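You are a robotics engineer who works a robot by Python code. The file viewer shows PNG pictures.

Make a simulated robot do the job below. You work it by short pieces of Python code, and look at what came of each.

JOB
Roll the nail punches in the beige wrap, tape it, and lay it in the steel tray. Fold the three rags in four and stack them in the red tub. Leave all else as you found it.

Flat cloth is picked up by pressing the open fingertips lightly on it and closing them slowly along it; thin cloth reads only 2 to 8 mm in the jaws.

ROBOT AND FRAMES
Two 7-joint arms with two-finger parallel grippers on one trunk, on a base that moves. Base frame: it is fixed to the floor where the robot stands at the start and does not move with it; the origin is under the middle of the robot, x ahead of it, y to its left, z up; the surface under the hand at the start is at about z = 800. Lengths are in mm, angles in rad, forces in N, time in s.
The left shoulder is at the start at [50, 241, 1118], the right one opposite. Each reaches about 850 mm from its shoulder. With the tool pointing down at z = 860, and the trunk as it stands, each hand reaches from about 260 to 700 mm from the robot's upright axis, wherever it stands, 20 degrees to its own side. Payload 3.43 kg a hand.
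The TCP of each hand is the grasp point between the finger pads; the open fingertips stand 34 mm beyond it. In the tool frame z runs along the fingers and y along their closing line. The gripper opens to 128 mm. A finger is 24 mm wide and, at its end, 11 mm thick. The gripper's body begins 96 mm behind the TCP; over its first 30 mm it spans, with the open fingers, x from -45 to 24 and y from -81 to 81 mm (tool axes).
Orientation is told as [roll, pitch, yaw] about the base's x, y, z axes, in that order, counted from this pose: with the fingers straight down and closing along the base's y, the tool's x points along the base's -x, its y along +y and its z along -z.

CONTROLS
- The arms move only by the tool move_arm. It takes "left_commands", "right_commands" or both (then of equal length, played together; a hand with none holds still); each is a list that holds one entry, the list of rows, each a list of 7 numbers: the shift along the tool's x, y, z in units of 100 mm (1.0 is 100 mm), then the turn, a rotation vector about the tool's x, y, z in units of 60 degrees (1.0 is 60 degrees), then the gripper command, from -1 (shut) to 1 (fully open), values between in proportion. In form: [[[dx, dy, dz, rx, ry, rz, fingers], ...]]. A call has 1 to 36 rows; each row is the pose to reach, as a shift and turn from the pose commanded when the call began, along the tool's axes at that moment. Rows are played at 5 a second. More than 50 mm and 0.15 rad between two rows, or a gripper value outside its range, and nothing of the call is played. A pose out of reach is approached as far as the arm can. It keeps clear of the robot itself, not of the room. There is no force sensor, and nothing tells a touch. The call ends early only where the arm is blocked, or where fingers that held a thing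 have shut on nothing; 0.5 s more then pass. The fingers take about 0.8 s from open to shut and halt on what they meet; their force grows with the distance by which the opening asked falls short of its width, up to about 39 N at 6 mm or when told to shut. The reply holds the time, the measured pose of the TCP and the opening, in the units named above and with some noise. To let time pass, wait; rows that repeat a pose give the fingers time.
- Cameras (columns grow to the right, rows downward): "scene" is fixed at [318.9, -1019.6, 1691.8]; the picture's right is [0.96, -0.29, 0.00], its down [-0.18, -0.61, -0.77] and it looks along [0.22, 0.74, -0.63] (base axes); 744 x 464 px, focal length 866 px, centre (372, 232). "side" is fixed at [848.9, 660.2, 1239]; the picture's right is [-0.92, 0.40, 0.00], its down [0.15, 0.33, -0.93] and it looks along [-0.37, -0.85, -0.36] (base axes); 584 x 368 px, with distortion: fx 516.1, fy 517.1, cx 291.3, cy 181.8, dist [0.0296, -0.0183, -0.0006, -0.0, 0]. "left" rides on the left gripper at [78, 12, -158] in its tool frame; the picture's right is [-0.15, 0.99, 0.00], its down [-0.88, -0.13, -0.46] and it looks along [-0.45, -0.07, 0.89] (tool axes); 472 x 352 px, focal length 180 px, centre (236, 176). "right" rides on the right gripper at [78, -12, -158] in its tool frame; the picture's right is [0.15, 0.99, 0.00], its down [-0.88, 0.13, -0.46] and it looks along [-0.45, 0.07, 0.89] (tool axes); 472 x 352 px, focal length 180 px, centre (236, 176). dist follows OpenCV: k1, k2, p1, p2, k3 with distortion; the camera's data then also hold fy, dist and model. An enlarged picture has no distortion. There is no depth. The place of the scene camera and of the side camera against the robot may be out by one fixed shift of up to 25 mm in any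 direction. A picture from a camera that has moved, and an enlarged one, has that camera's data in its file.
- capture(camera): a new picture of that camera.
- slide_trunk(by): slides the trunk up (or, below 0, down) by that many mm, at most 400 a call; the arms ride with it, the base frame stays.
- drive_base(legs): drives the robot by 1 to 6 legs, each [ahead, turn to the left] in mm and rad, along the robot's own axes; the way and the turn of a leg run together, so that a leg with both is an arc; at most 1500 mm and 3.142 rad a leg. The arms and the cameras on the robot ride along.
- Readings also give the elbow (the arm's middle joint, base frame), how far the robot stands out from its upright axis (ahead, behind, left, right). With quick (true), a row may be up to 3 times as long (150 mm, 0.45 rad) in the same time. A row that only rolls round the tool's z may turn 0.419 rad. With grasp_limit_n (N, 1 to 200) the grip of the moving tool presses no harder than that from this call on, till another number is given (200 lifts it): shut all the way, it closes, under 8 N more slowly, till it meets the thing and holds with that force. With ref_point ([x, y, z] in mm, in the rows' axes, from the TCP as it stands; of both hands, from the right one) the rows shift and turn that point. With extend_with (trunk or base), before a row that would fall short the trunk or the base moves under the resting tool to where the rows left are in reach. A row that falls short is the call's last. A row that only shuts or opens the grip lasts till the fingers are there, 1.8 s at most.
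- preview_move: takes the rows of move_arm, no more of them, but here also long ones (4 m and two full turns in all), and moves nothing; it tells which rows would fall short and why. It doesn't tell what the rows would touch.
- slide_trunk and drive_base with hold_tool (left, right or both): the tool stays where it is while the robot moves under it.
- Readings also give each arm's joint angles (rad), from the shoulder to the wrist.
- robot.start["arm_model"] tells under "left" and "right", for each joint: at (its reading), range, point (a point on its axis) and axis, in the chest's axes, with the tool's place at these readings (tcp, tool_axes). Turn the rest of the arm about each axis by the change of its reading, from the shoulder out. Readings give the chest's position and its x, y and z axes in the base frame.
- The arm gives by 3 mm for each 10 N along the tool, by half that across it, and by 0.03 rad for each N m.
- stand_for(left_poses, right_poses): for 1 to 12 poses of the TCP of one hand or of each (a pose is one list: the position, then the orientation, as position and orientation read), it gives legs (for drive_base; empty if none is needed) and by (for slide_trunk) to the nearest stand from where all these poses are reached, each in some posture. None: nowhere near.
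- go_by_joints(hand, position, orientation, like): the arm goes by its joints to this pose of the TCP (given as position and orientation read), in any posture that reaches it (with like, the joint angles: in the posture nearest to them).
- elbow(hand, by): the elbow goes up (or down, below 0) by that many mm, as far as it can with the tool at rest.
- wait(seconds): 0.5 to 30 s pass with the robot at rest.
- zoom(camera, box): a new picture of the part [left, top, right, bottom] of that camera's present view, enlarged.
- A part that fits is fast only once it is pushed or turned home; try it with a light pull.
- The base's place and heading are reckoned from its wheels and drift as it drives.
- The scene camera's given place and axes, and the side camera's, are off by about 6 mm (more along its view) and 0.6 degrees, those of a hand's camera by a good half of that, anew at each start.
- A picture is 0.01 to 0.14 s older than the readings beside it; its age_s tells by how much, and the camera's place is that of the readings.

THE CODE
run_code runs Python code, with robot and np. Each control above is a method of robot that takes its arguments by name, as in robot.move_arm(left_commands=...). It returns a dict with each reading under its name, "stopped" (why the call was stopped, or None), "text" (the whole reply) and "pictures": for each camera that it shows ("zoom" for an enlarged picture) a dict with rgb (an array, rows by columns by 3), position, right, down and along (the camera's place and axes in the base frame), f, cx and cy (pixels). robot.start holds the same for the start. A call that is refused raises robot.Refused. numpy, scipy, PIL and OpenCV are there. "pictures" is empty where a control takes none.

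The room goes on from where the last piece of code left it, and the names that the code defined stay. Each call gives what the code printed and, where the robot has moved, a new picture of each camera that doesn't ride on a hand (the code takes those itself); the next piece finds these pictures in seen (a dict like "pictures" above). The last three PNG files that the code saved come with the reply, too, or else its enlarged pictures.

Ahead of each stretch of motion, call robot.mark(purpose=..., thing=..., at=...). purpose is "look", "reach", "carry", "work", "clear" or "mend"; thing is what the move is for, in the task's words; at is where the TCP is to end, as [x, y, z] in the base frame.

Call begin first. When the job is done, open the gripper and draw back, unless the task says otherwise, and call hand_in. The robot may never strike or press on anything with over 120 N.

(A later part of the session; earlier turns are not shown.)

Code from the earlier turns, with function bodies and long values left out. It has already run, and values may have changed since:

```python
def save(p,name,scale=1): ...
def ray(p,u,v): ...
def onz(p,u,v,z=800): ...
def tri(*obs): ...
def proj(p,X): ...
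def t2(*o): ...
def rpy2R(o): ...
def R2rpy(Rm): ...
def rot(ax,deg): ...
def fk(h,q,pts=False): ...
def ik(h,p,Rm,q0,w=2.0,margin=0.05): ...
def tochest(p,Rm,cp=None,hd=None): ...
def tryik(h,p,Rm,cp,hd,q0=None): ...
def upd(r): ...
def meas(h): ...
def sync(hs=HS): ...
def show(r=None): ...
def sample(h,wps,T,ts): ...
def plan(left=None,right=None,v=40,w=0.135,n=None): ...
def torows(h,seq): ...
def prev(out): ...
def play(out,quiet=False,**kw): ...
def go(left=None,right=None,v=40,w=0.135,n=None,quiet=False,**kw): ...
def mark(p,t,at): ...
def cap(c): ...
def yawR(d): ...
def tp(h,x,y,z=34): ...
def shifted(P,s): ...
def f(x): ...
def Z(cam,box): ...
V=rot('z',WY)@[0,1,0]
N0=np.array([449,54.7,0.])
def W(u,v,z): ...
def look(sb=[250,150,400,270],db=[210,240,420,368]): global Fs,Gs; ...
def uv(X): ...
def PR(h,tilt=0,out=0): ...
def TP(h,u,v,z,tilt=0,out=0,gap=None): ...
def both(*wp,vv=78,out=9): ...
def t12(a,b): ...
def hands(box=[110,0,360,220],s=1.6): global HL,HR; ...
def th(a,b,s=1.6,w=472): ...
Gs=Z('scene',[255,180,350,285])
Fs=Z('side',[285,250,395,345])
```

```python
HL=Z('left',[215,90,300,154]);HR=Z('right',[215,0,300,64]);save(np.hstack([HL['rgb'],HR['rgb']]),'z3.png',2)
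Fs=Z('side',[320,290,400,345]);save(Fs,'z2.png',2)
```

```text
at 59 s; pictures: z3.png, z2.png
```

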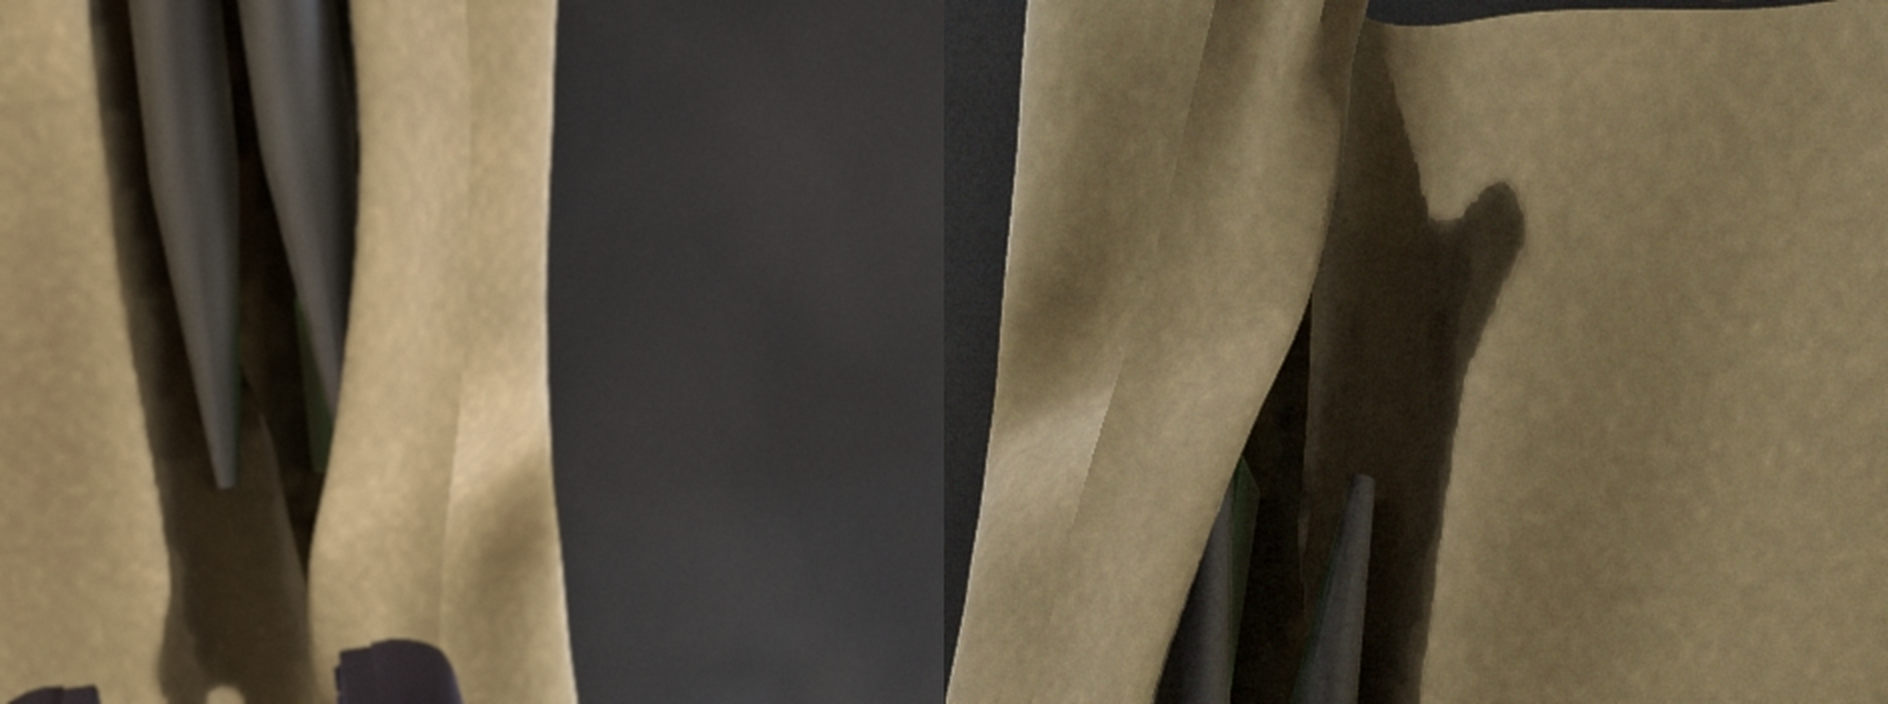

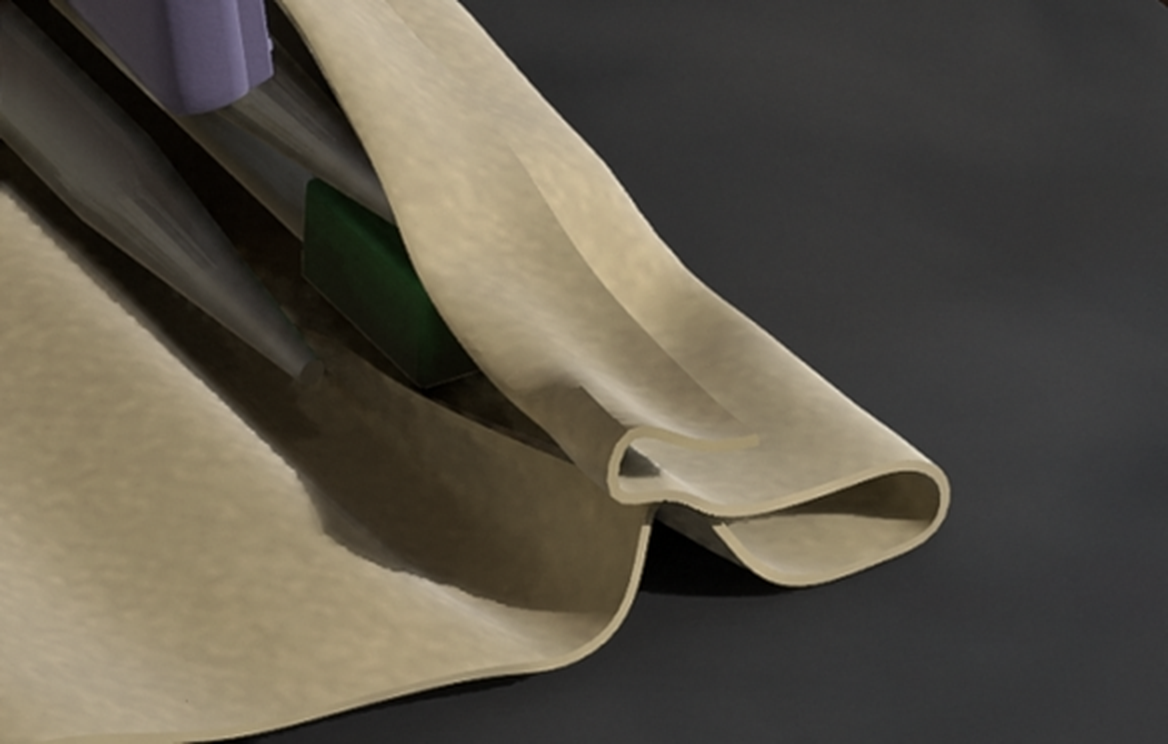

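```python
def curve3d(Pa,ca,Pb,cb):
    cb=np.array(cb,float);t=np.linspace(0,len(cb)-1,300);cbi=np.stack([np.interp(t,range(len(cb)),cb[:,i]) for i in (0,1)],1)
    for a in ca:
        best=min((tri((Pa,*a),(Pb,*b)) for b in cbi),key=lambda x:x[1][0]);print(uv(best[0]),best[1])
Gs=Z('scene',[255,180,350,285])
curve3d(Fs,np.array([(758,441),(737,419),(680,365),(600,270),(518,152)])/2,Gs,np.array([(420,10),(423,35),(430,110),(447,185),(465,255),(500,345),(540,440),(580,530),(622,626)])/1.5)
print('base edge',[uv(onz(Fs,a/2,b/2,800.3)) for a,b in [(545,668),(795,585)]])
for a,b in [(608,480),(635,430),(660,502),(735,517),(910,468)]:
    o,d=ray(Fs,a/2,b/2);s=(103-(o-N0)@V)/(d@V);print((a,b),uv(o+s*d))
print('fold from above',[uv(onz(HL,a/2,b/2,815)) for a,b in [(308,640),(312,560),(335,420),(352,300)]])
print('hem edge from above',[uv(onz(HL,a/2,b/2,813)) for a,b in [(441,630),(448,500),(462,380)]])
print('right end',[uv(onz(Gs,a/1.5,b/1.5,808)) for a,b in [(580,530),(600,575),(660,510),(680,560)]])
```

```text
[ 79.3 109.1 825.7] [0.0, 0.0]
[ 78.  104.  824.6] [0.0, 0.0]
[ 74.7  90.4 821.3] [0.0, 0.0]
[ 71.   71.7 820. ] [0.0, 0.0]
[ 67.4  51.9 821.5] [0.0, 0.0]
base edge [array([ 98.2, 101.4, 800.3]), array([ 68.3, 102.9, 800.3])]
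(608, 480) [ 93. 103. 822.]
(635, 430) [ 90.  103.  826.9]
(660, 502) [ 86.3 103.  817. ]
(735, 517) [ 76.7 103.  811.7]
(910, 468) [ 54.4 103.  809.6]
fold from above [array([ 89.3,  79.7, 815. ]), array([ 87.4,  69.1, 815. ]), array([ 81.8,  51.3, 815. ]), array([ 77.5,  36.6, 815. ])]
hem edge from above [array([ 69.6,  82. , 813. ]), array([ 66.6,  64.4, 813. ]), array([ 62.8,  48.9, 813. ])]
right end [array([ 60.4, -72.8, 808. ]), array([ 59.6, -89.9, 808. ]), array([ 80.4, -73.1, 808. ]), array([ 78.9, -91.9, 808. ])]
at 59 s; pictures: 115_zoom.png
```

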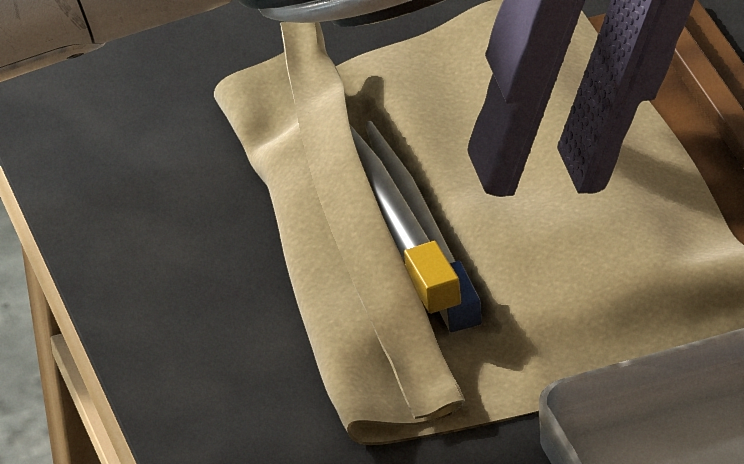

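```python
def two(wl,wr,vv=86,out=6.5):
    return dict(left=[TP('left',u,vv,z,t,out,g) for u,z,t,g in wl],right=[TP('right',u,-vv,z,t,out,g) for u,z,t,g in wr])
mark('mend','beige wrap',W(81,86,850))
go(**two([(82,842,0,30),(81,816,0,30)],[(70,832,0,30),(69,805,0,30)]),v=[25,12])
look(sb=[255,200,350,290],db=[285,250,395,345]);hands([170,40,310,170],2)
```

```text
left [522.  151.6 849.4] [-0.2  6.4 95.2] gap 28.4 err [ 0.5  0.1 -0.4] [ 0.1 -0.2  0.1] q [ 2.    0.52 -2.22  1.89 -1.26  0.96 -0.39]
right [525.9 -28.3 838.9] [  0.1   6.3 -84.6] gap 31.0 err [0.  0.2 0.1] [-0.2 -0.1  0.2] q [ 2.01  0.34 -2.25  1.85 -1.22  0.88 -0.33]
t 60.7 base [105.3, 7.0, 0.075] chest [106.4, 4.0, 1118.0]
at 61 s; pictures: scene, side, z1.png, z2.png, z3.png
```

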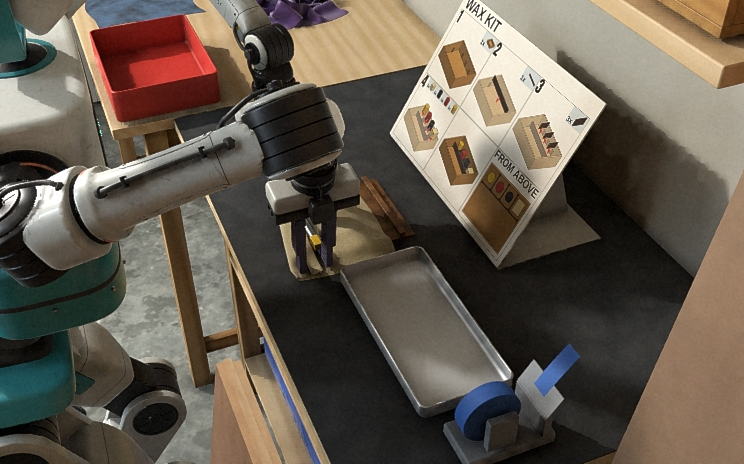

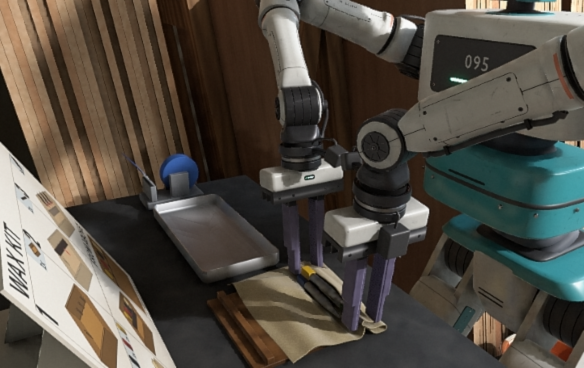

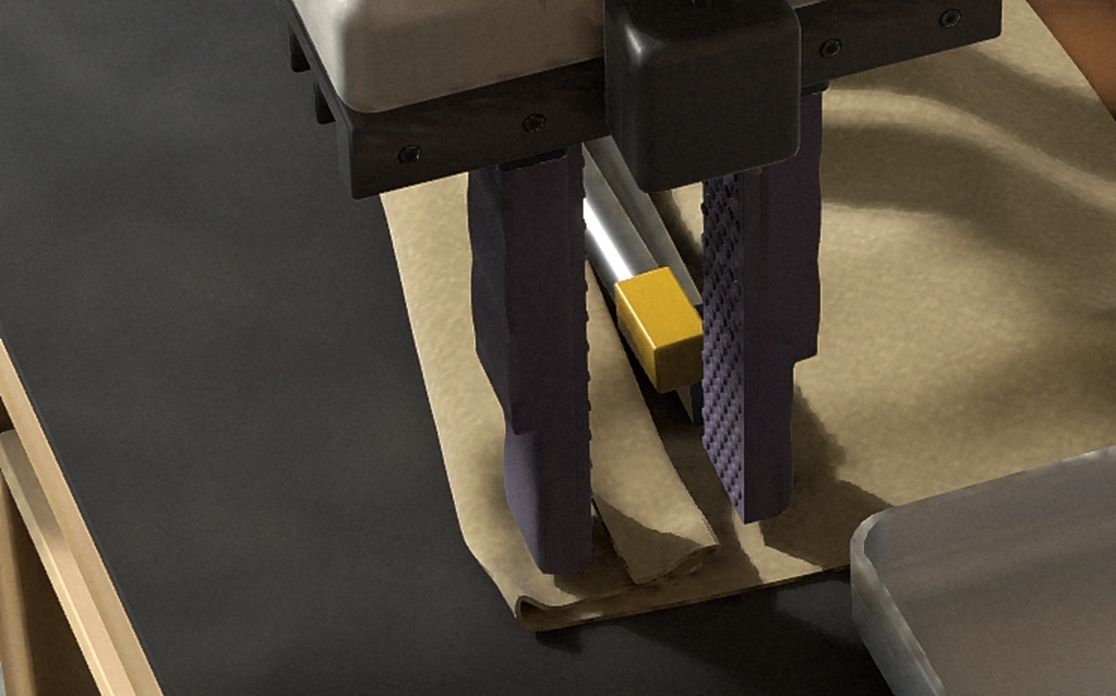

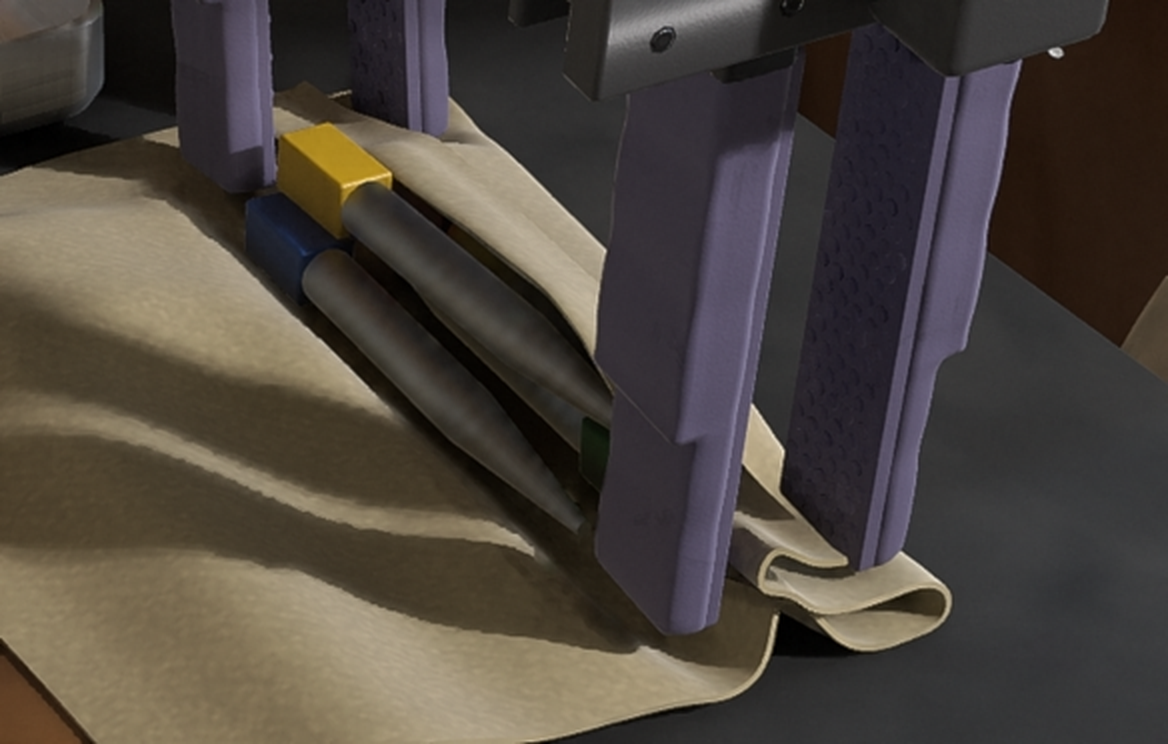

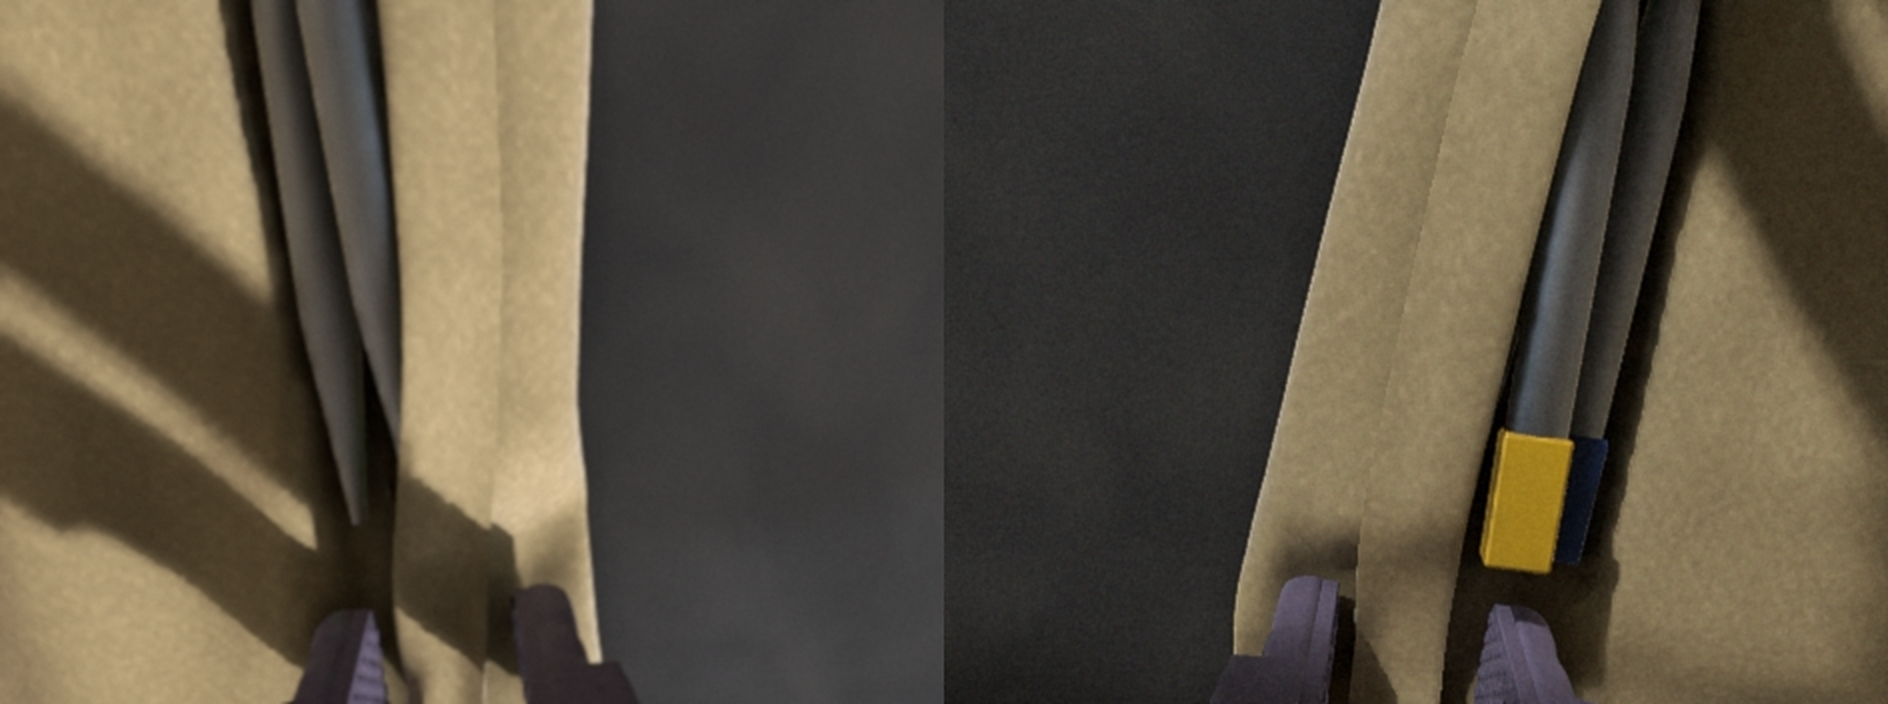

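```python
mark('mend','beige wrap',W(90,86,850))
go(**two([(83,816,0,24),(85,816,0,19),(87,816.5,0,14),(90,817,0,0),(91,817,0,0),(91,817,0,0)],
         [(71,805,0,25),(73,805,0,20),(75,805,0,14),(78,805,0,0),(79,805,0,0),(79,805,0,0)]),grasp_limit_n=25)
look(sb=[255,200,350,290],db=[285,250,395,345]);hands([170,40,310,170],2)
```

```text
left [531.5 152.2 850.2] [-0.3  6.5 95.2] gap 2.5 err [ 0.  -0.2 -0.6] [ 0.1 -0.3  0.1] q [ 1.99  0.51 -2.21  1.86 -1.25  0.97 -0.43]
right [536.2 -27.4 839.2] [  0.    6.4 -84.6] gap 2.5 err [0.4 0.2 0.4] [-0.1 -0.   0.2] q [ 2.    0.33 -2.24  1.81 -1.2   0.9  -0.37]
t 62.8 base [105.3, 7.0, 0.075] chest [106.4, 4.0, 1118.0]
at 63 s; pictures: scene, side, z1.png, z2.png, z3.png
```

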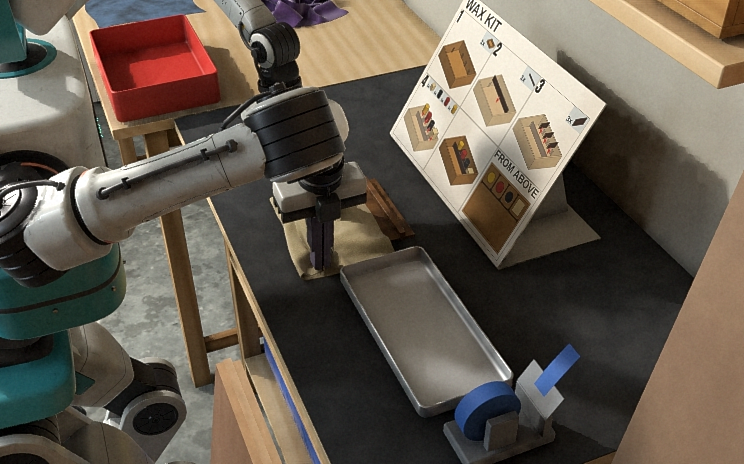

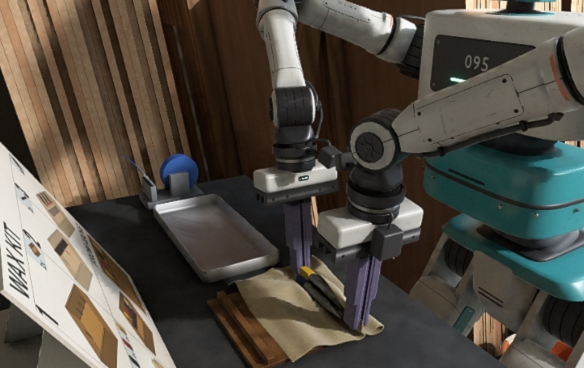

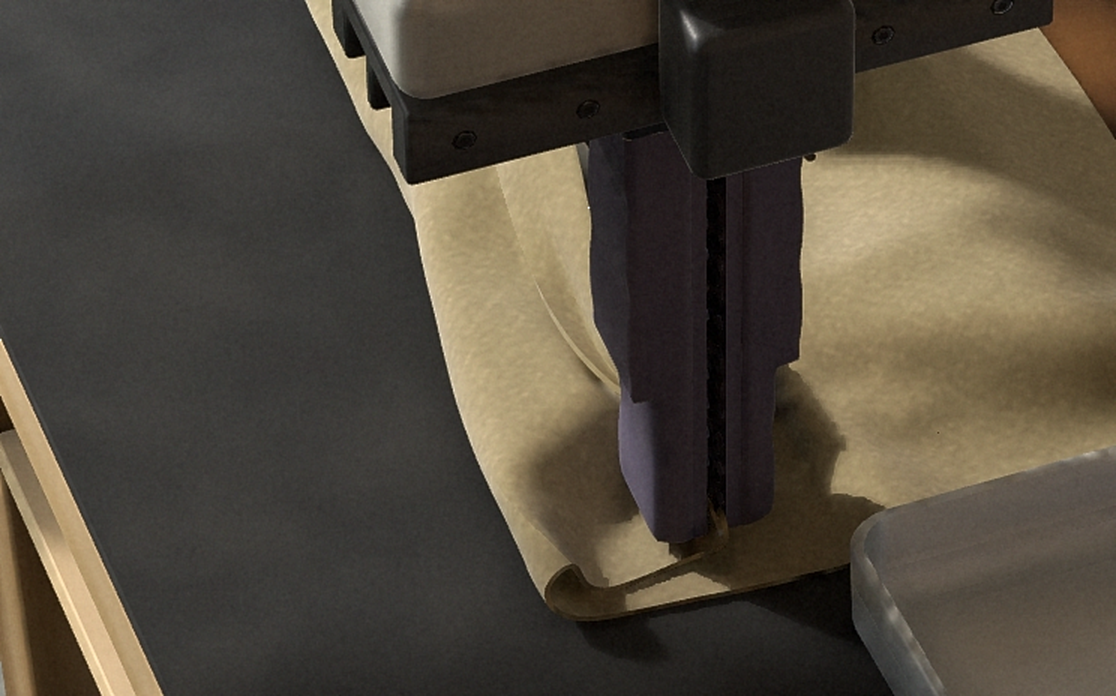

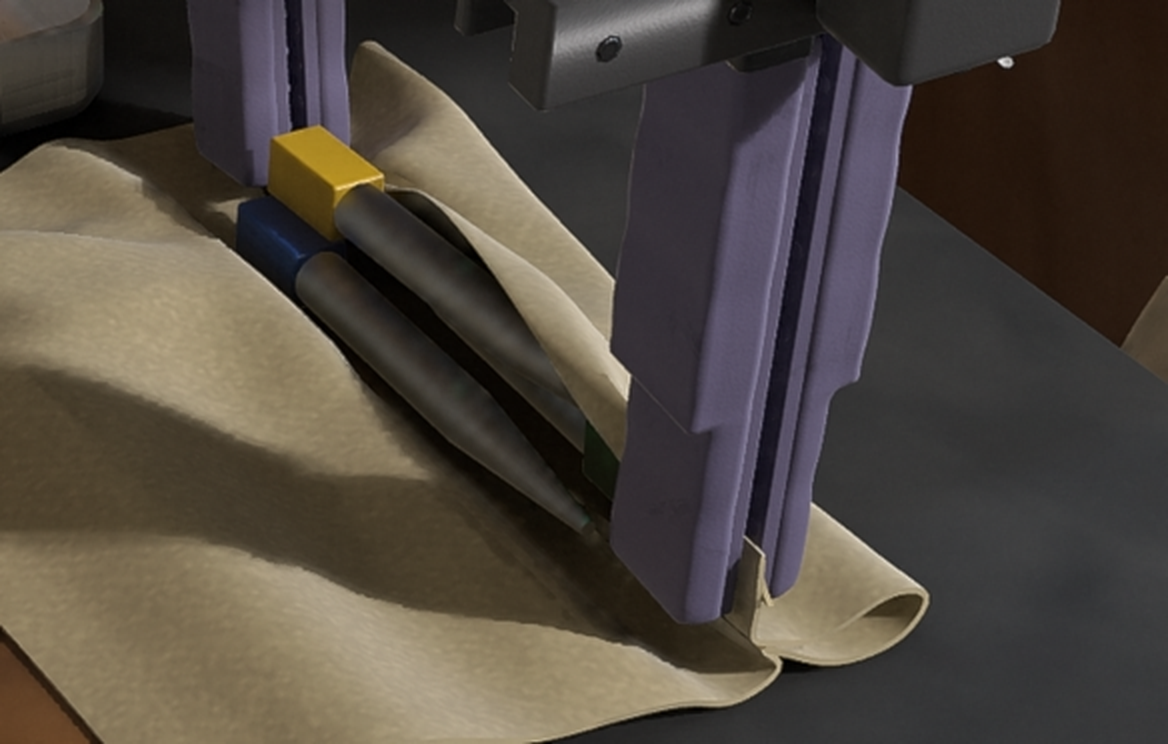

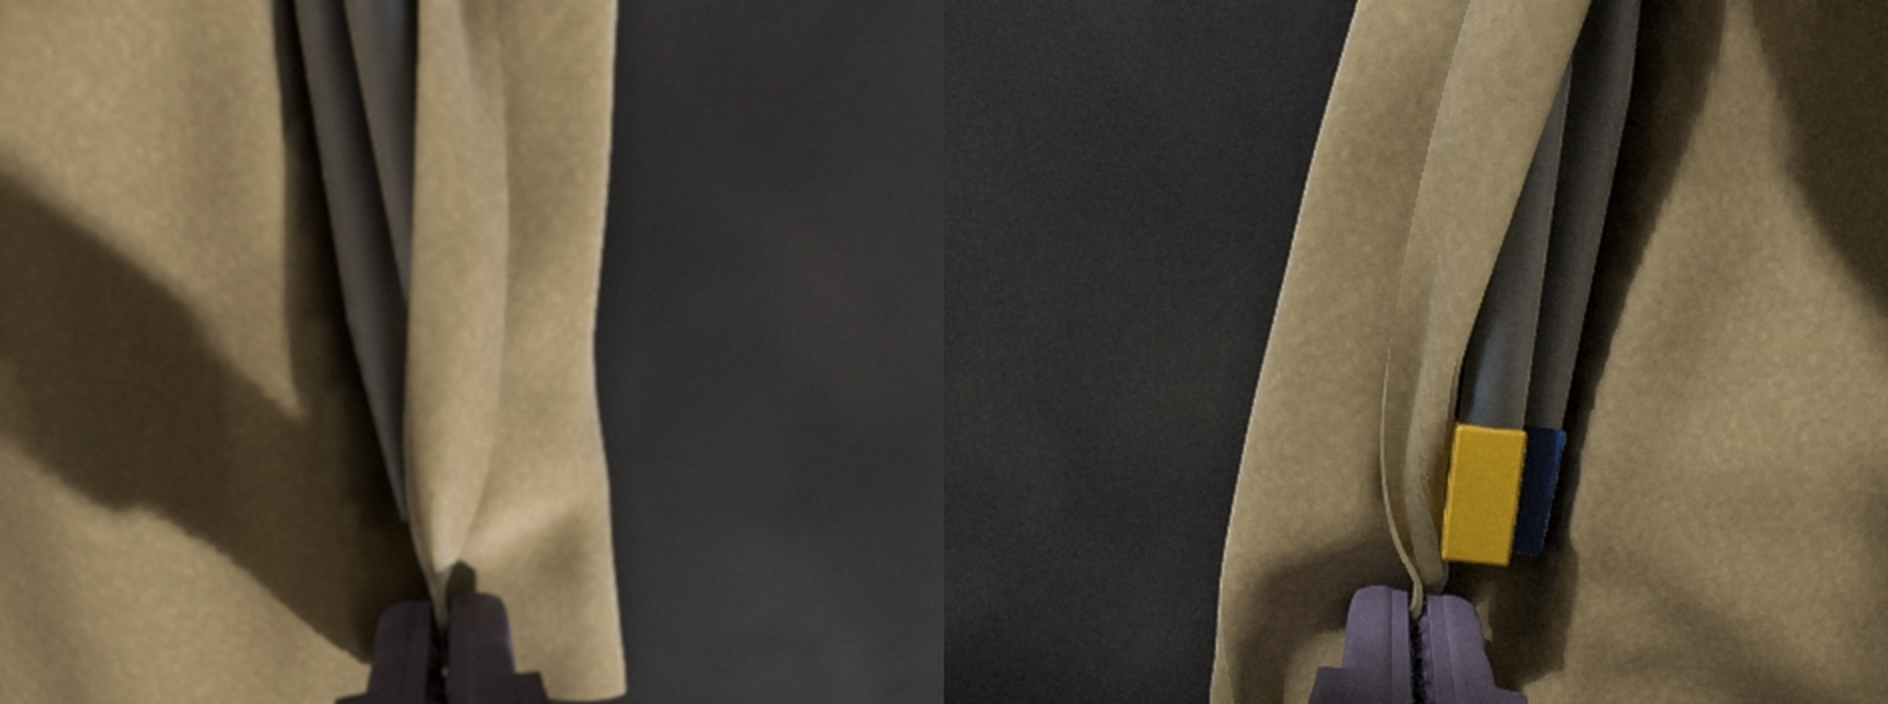

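```python
mark('work','beige wrap',W(88,86,872))
go(**two([(87,828,2,0),(84,838,8,0)],[(76,822,2,0),(82,838,8,0)],vv=87),v=10)
look(sb=[255,200,360,290],db=[285,250,395,345]);hands([150,20,320,170],2)
```

```text
left [529.5 153.4 871.5] [ 7.9  6.6 96.1] gap 2.5 err [0.4 0.2 0. ] [-0.1 -0.2 -0. ] q [ 1.96  0.51 -2.14  1.73 -1.07  1.14 -0.57]
right [543.7 -27.3 871.4] [ -8.1   6.2 -85.6] gap 2.5 err [ 0.1  0.6 -0.1] [-0.2  0.   0.1] q [ 1.96  0.34 -2.14  1.65 -1.    1.11 -0.55]
t 64.1 base [105.3, 7.0, 0.075] chest [106.3, 4.1, 1118.0]
at 64 s; pictures: scene, side, z1.png, z2.png, z3.png
```

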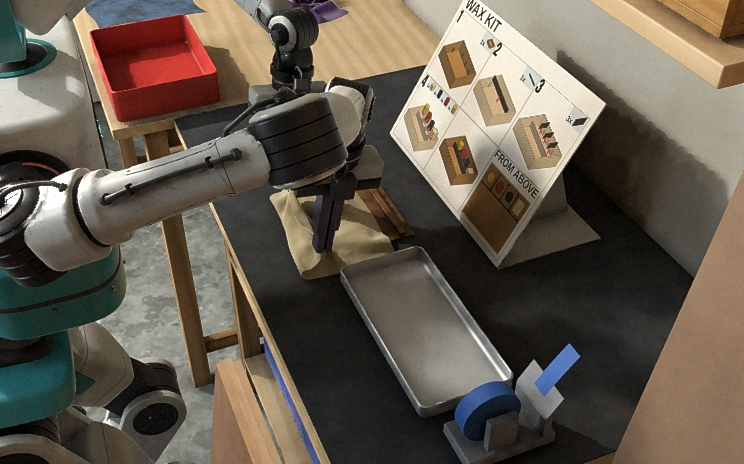

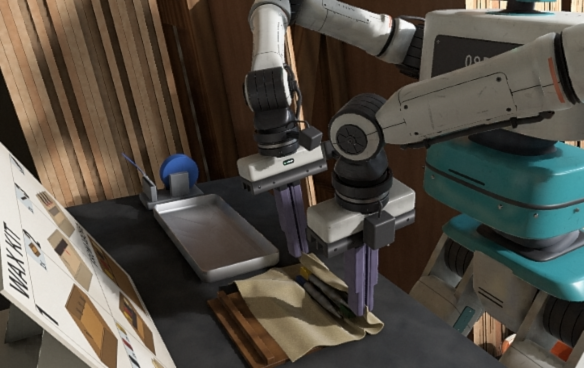

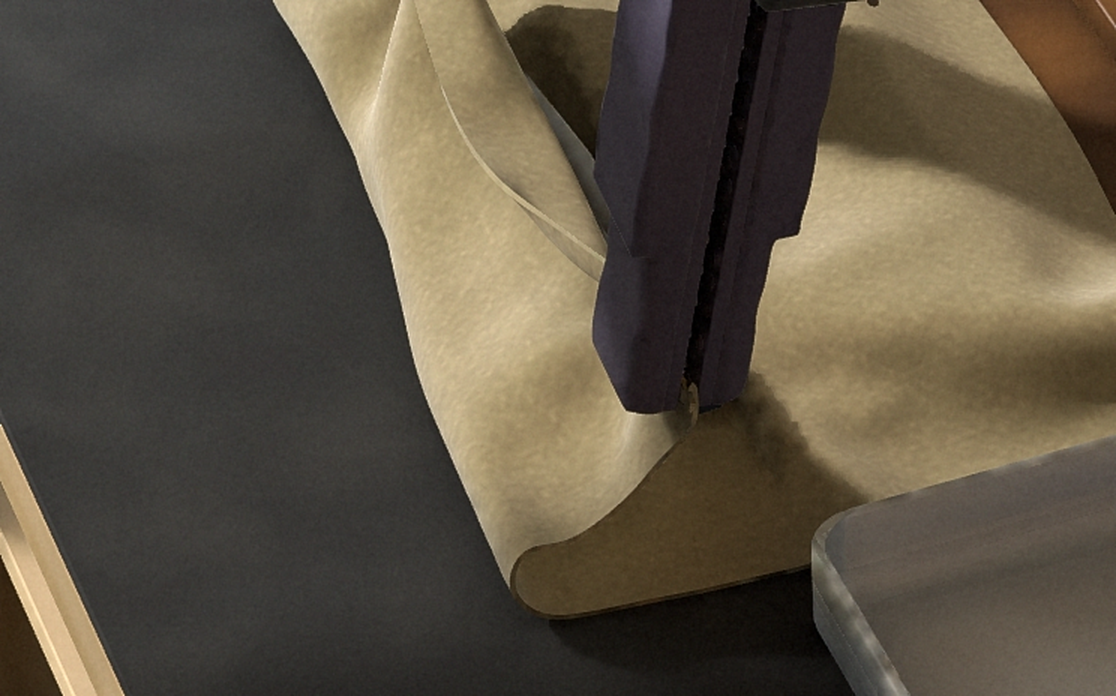

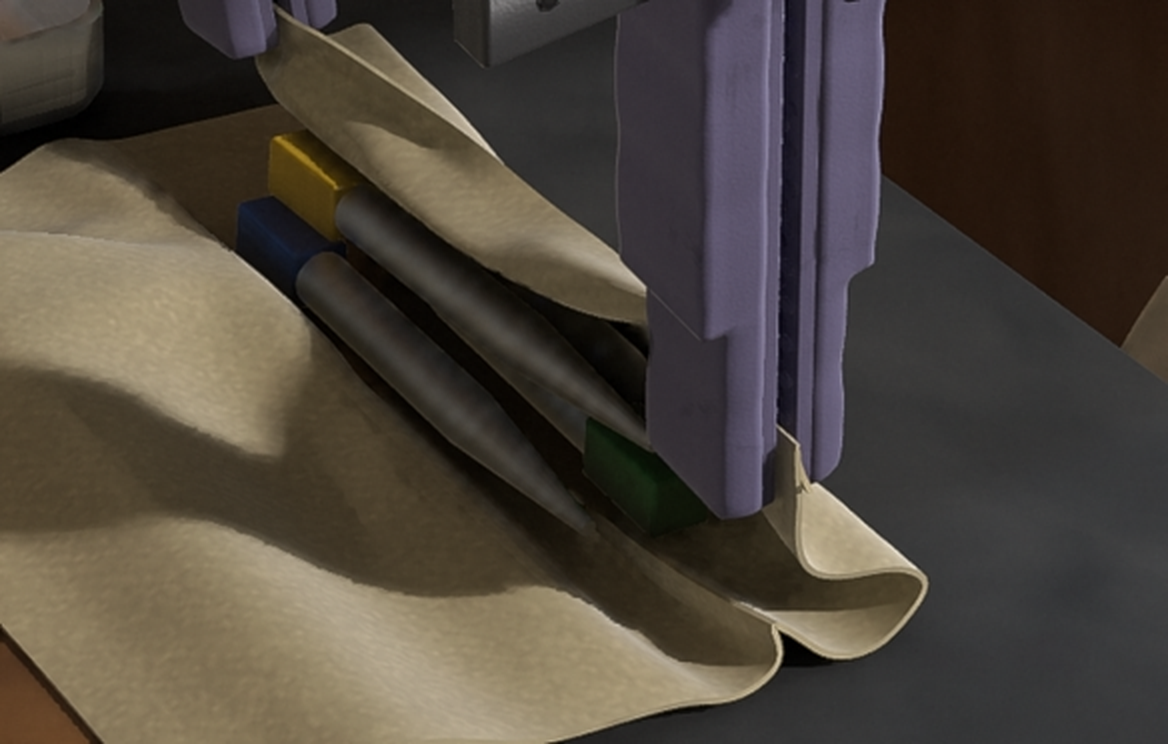

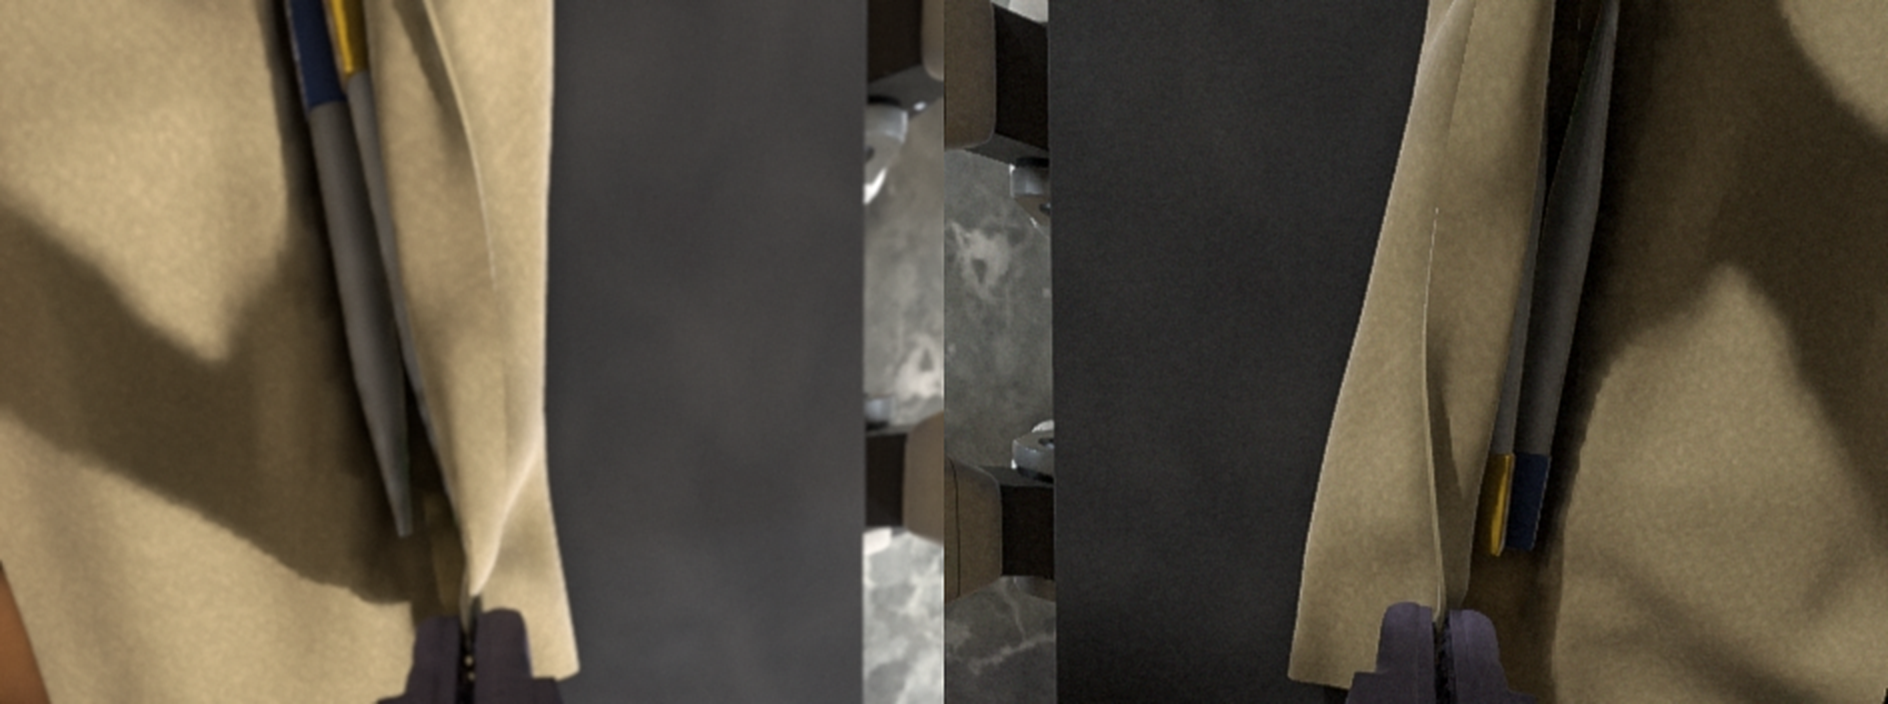

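```python
mark('work','beige wrap',W(120,88,862))
go(**two([(96,843,15,0),(110,834,24,0)],[(96,843,15,0),(110,834,24,0)],vv=88.5),v=8)
look(sb=[255,200,360,290],db=[275,250,395,345]);hands([150,20,320,170],2)
```

```text
left [564.3 158.  864.9] [23.9  5.8 97.9] gap 2.5 err [0.4 0.1 0. ] [ 0.2 -0.2  0.1] q [ 1.78  0.35 -2.08  1.22 -0.85  1.47 -0.85]
right [580.8 -26.1 864.9] [-23.8   6.  -87.3] gap 2.5 err [ 0.2 -0.   0. ] [ 0.1 -0.4  0.1] q [ 1.76  0.2  -2.08  1.12 -0.81  1.47 -0.84]
t 65.8 base [105.3, 7.0, 0.075] chest [106.3, 3.9, 1118.0]
at 66 s; pictures: scene, side, z1.png, z2.png, z3.png
```

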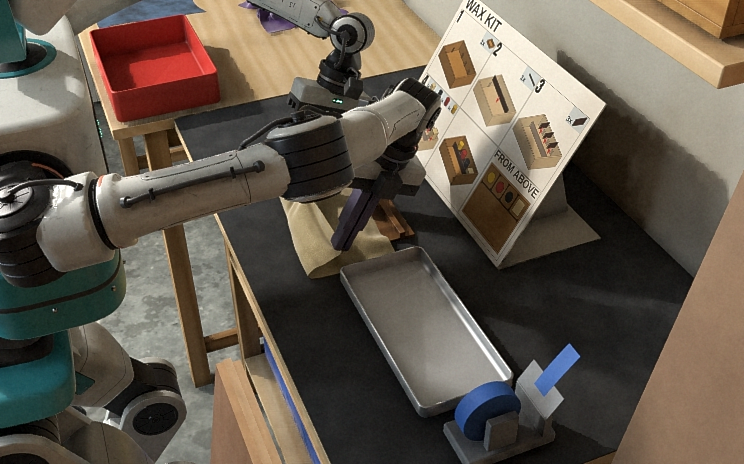

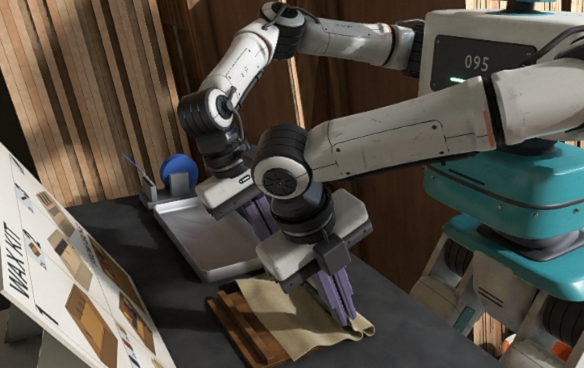

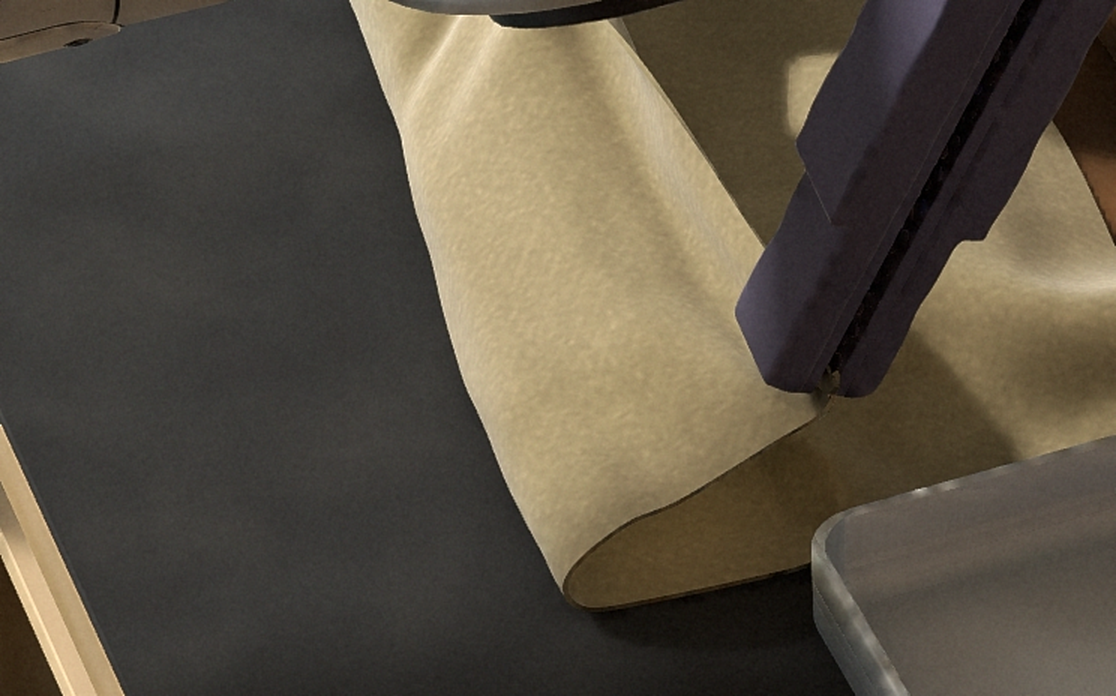

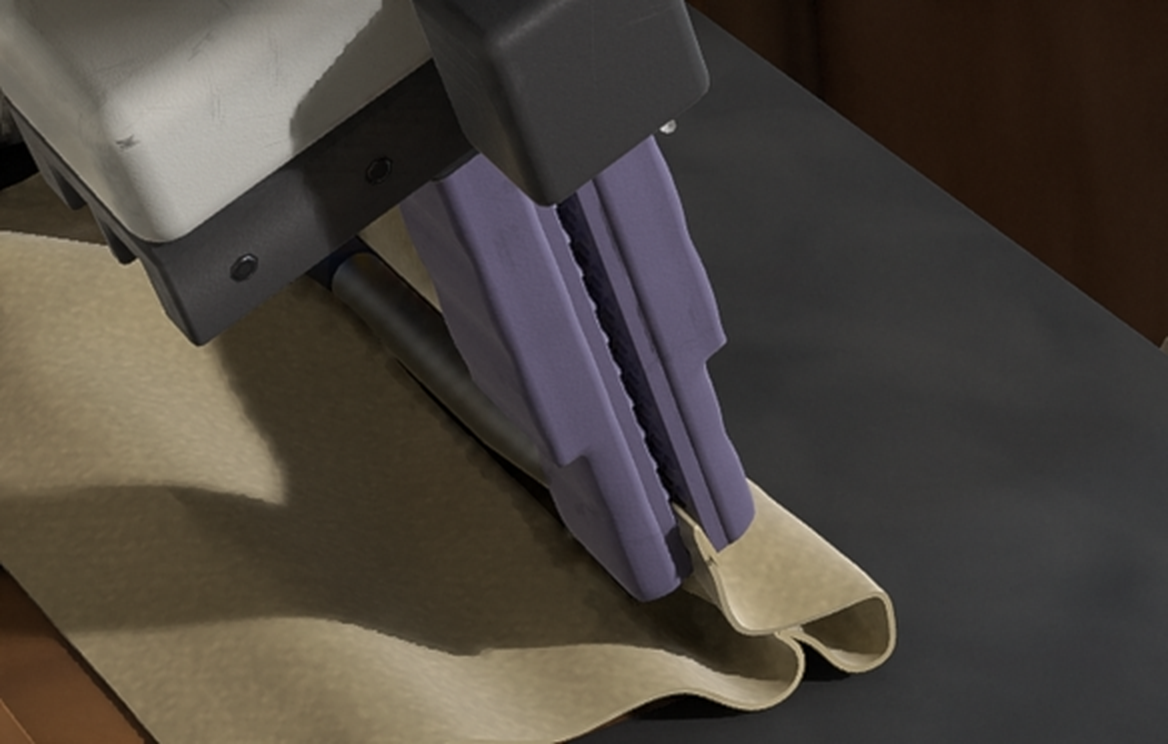

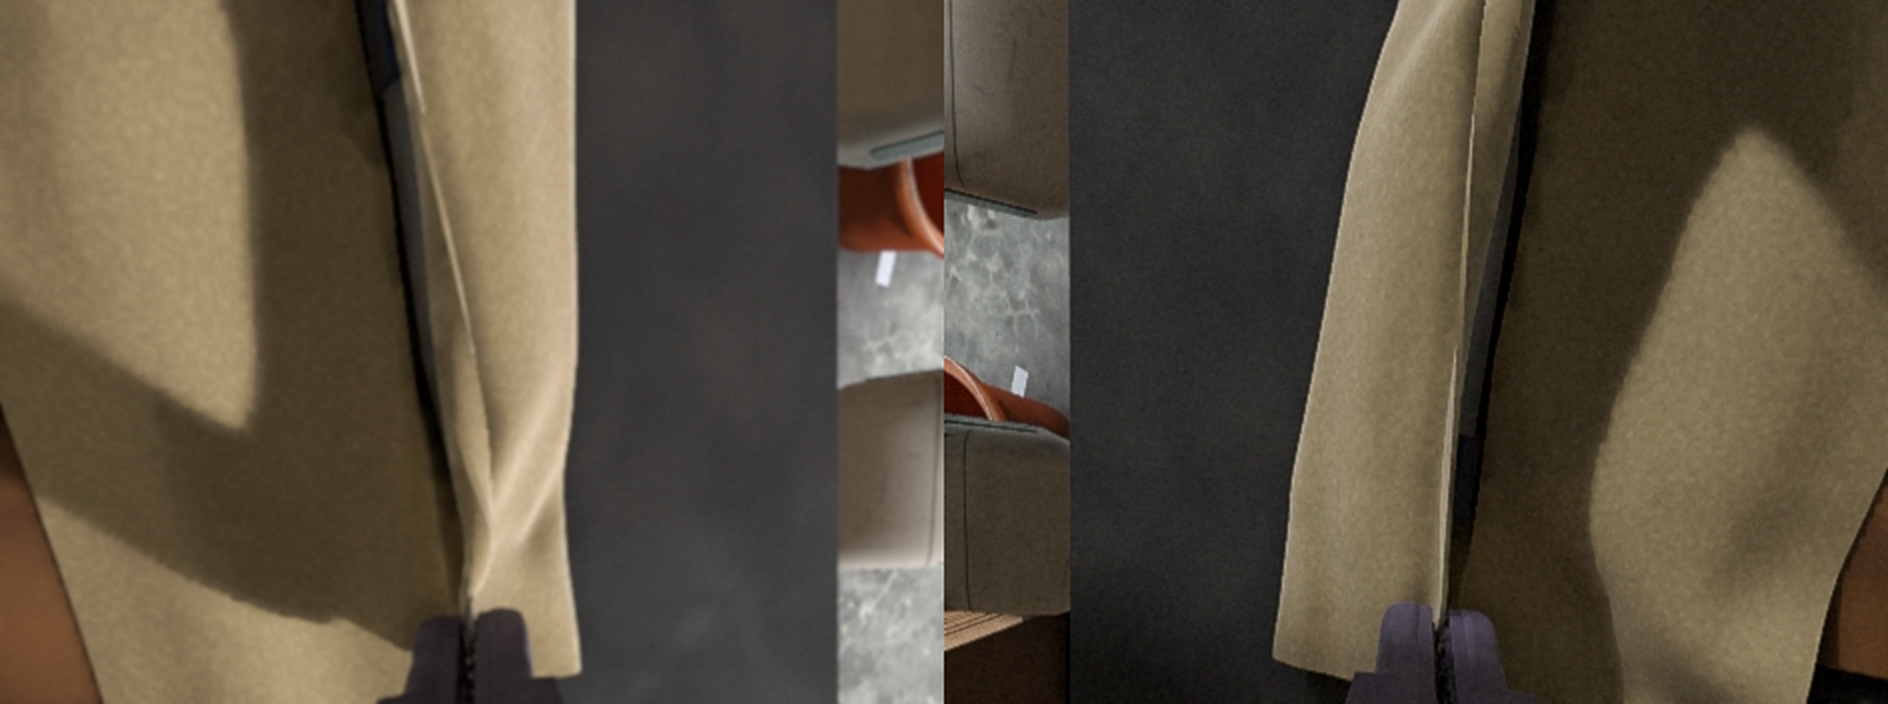

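```python
mark('work','beige wrap',W(138,88,850))
o=plan(**two([(117,829,32,0),(118,823,38,0)],[(118,829,32,0),(119,823,38,0)],vv=89),v=6);prev(o);play(o)
look(sb=[265,200,370,290],db=[275,250,395,345]);hands([150,20,320,170],2)
```

```text
5 rows: every row is in reach
left [578.7 160.  849.6] [37.8  5.  99.3] gap 2.5 err [-0.1  0.3 -0. ] [ 0.2 -0.3  0.1] q [ 1.58  0.13 -2.06  0.67 -0.76  1.81 -1.05]
right [596.  -25.1 850.1] [-37.9   5.3 -88.8] gap 2.5 err [-0.6 -0.   0.5] [ 0.2 -0.3 -0. ] q [ 1.53 -0.07 -2.07  0.43 -0.74  1.88 -1.08]
t 67.3 base [105.3, 7.0, 0.075] chest [106.1, 3.9, 1118.0]
at 67 s; pictures: scene, side, z1.png, z2.png, z3.png
```

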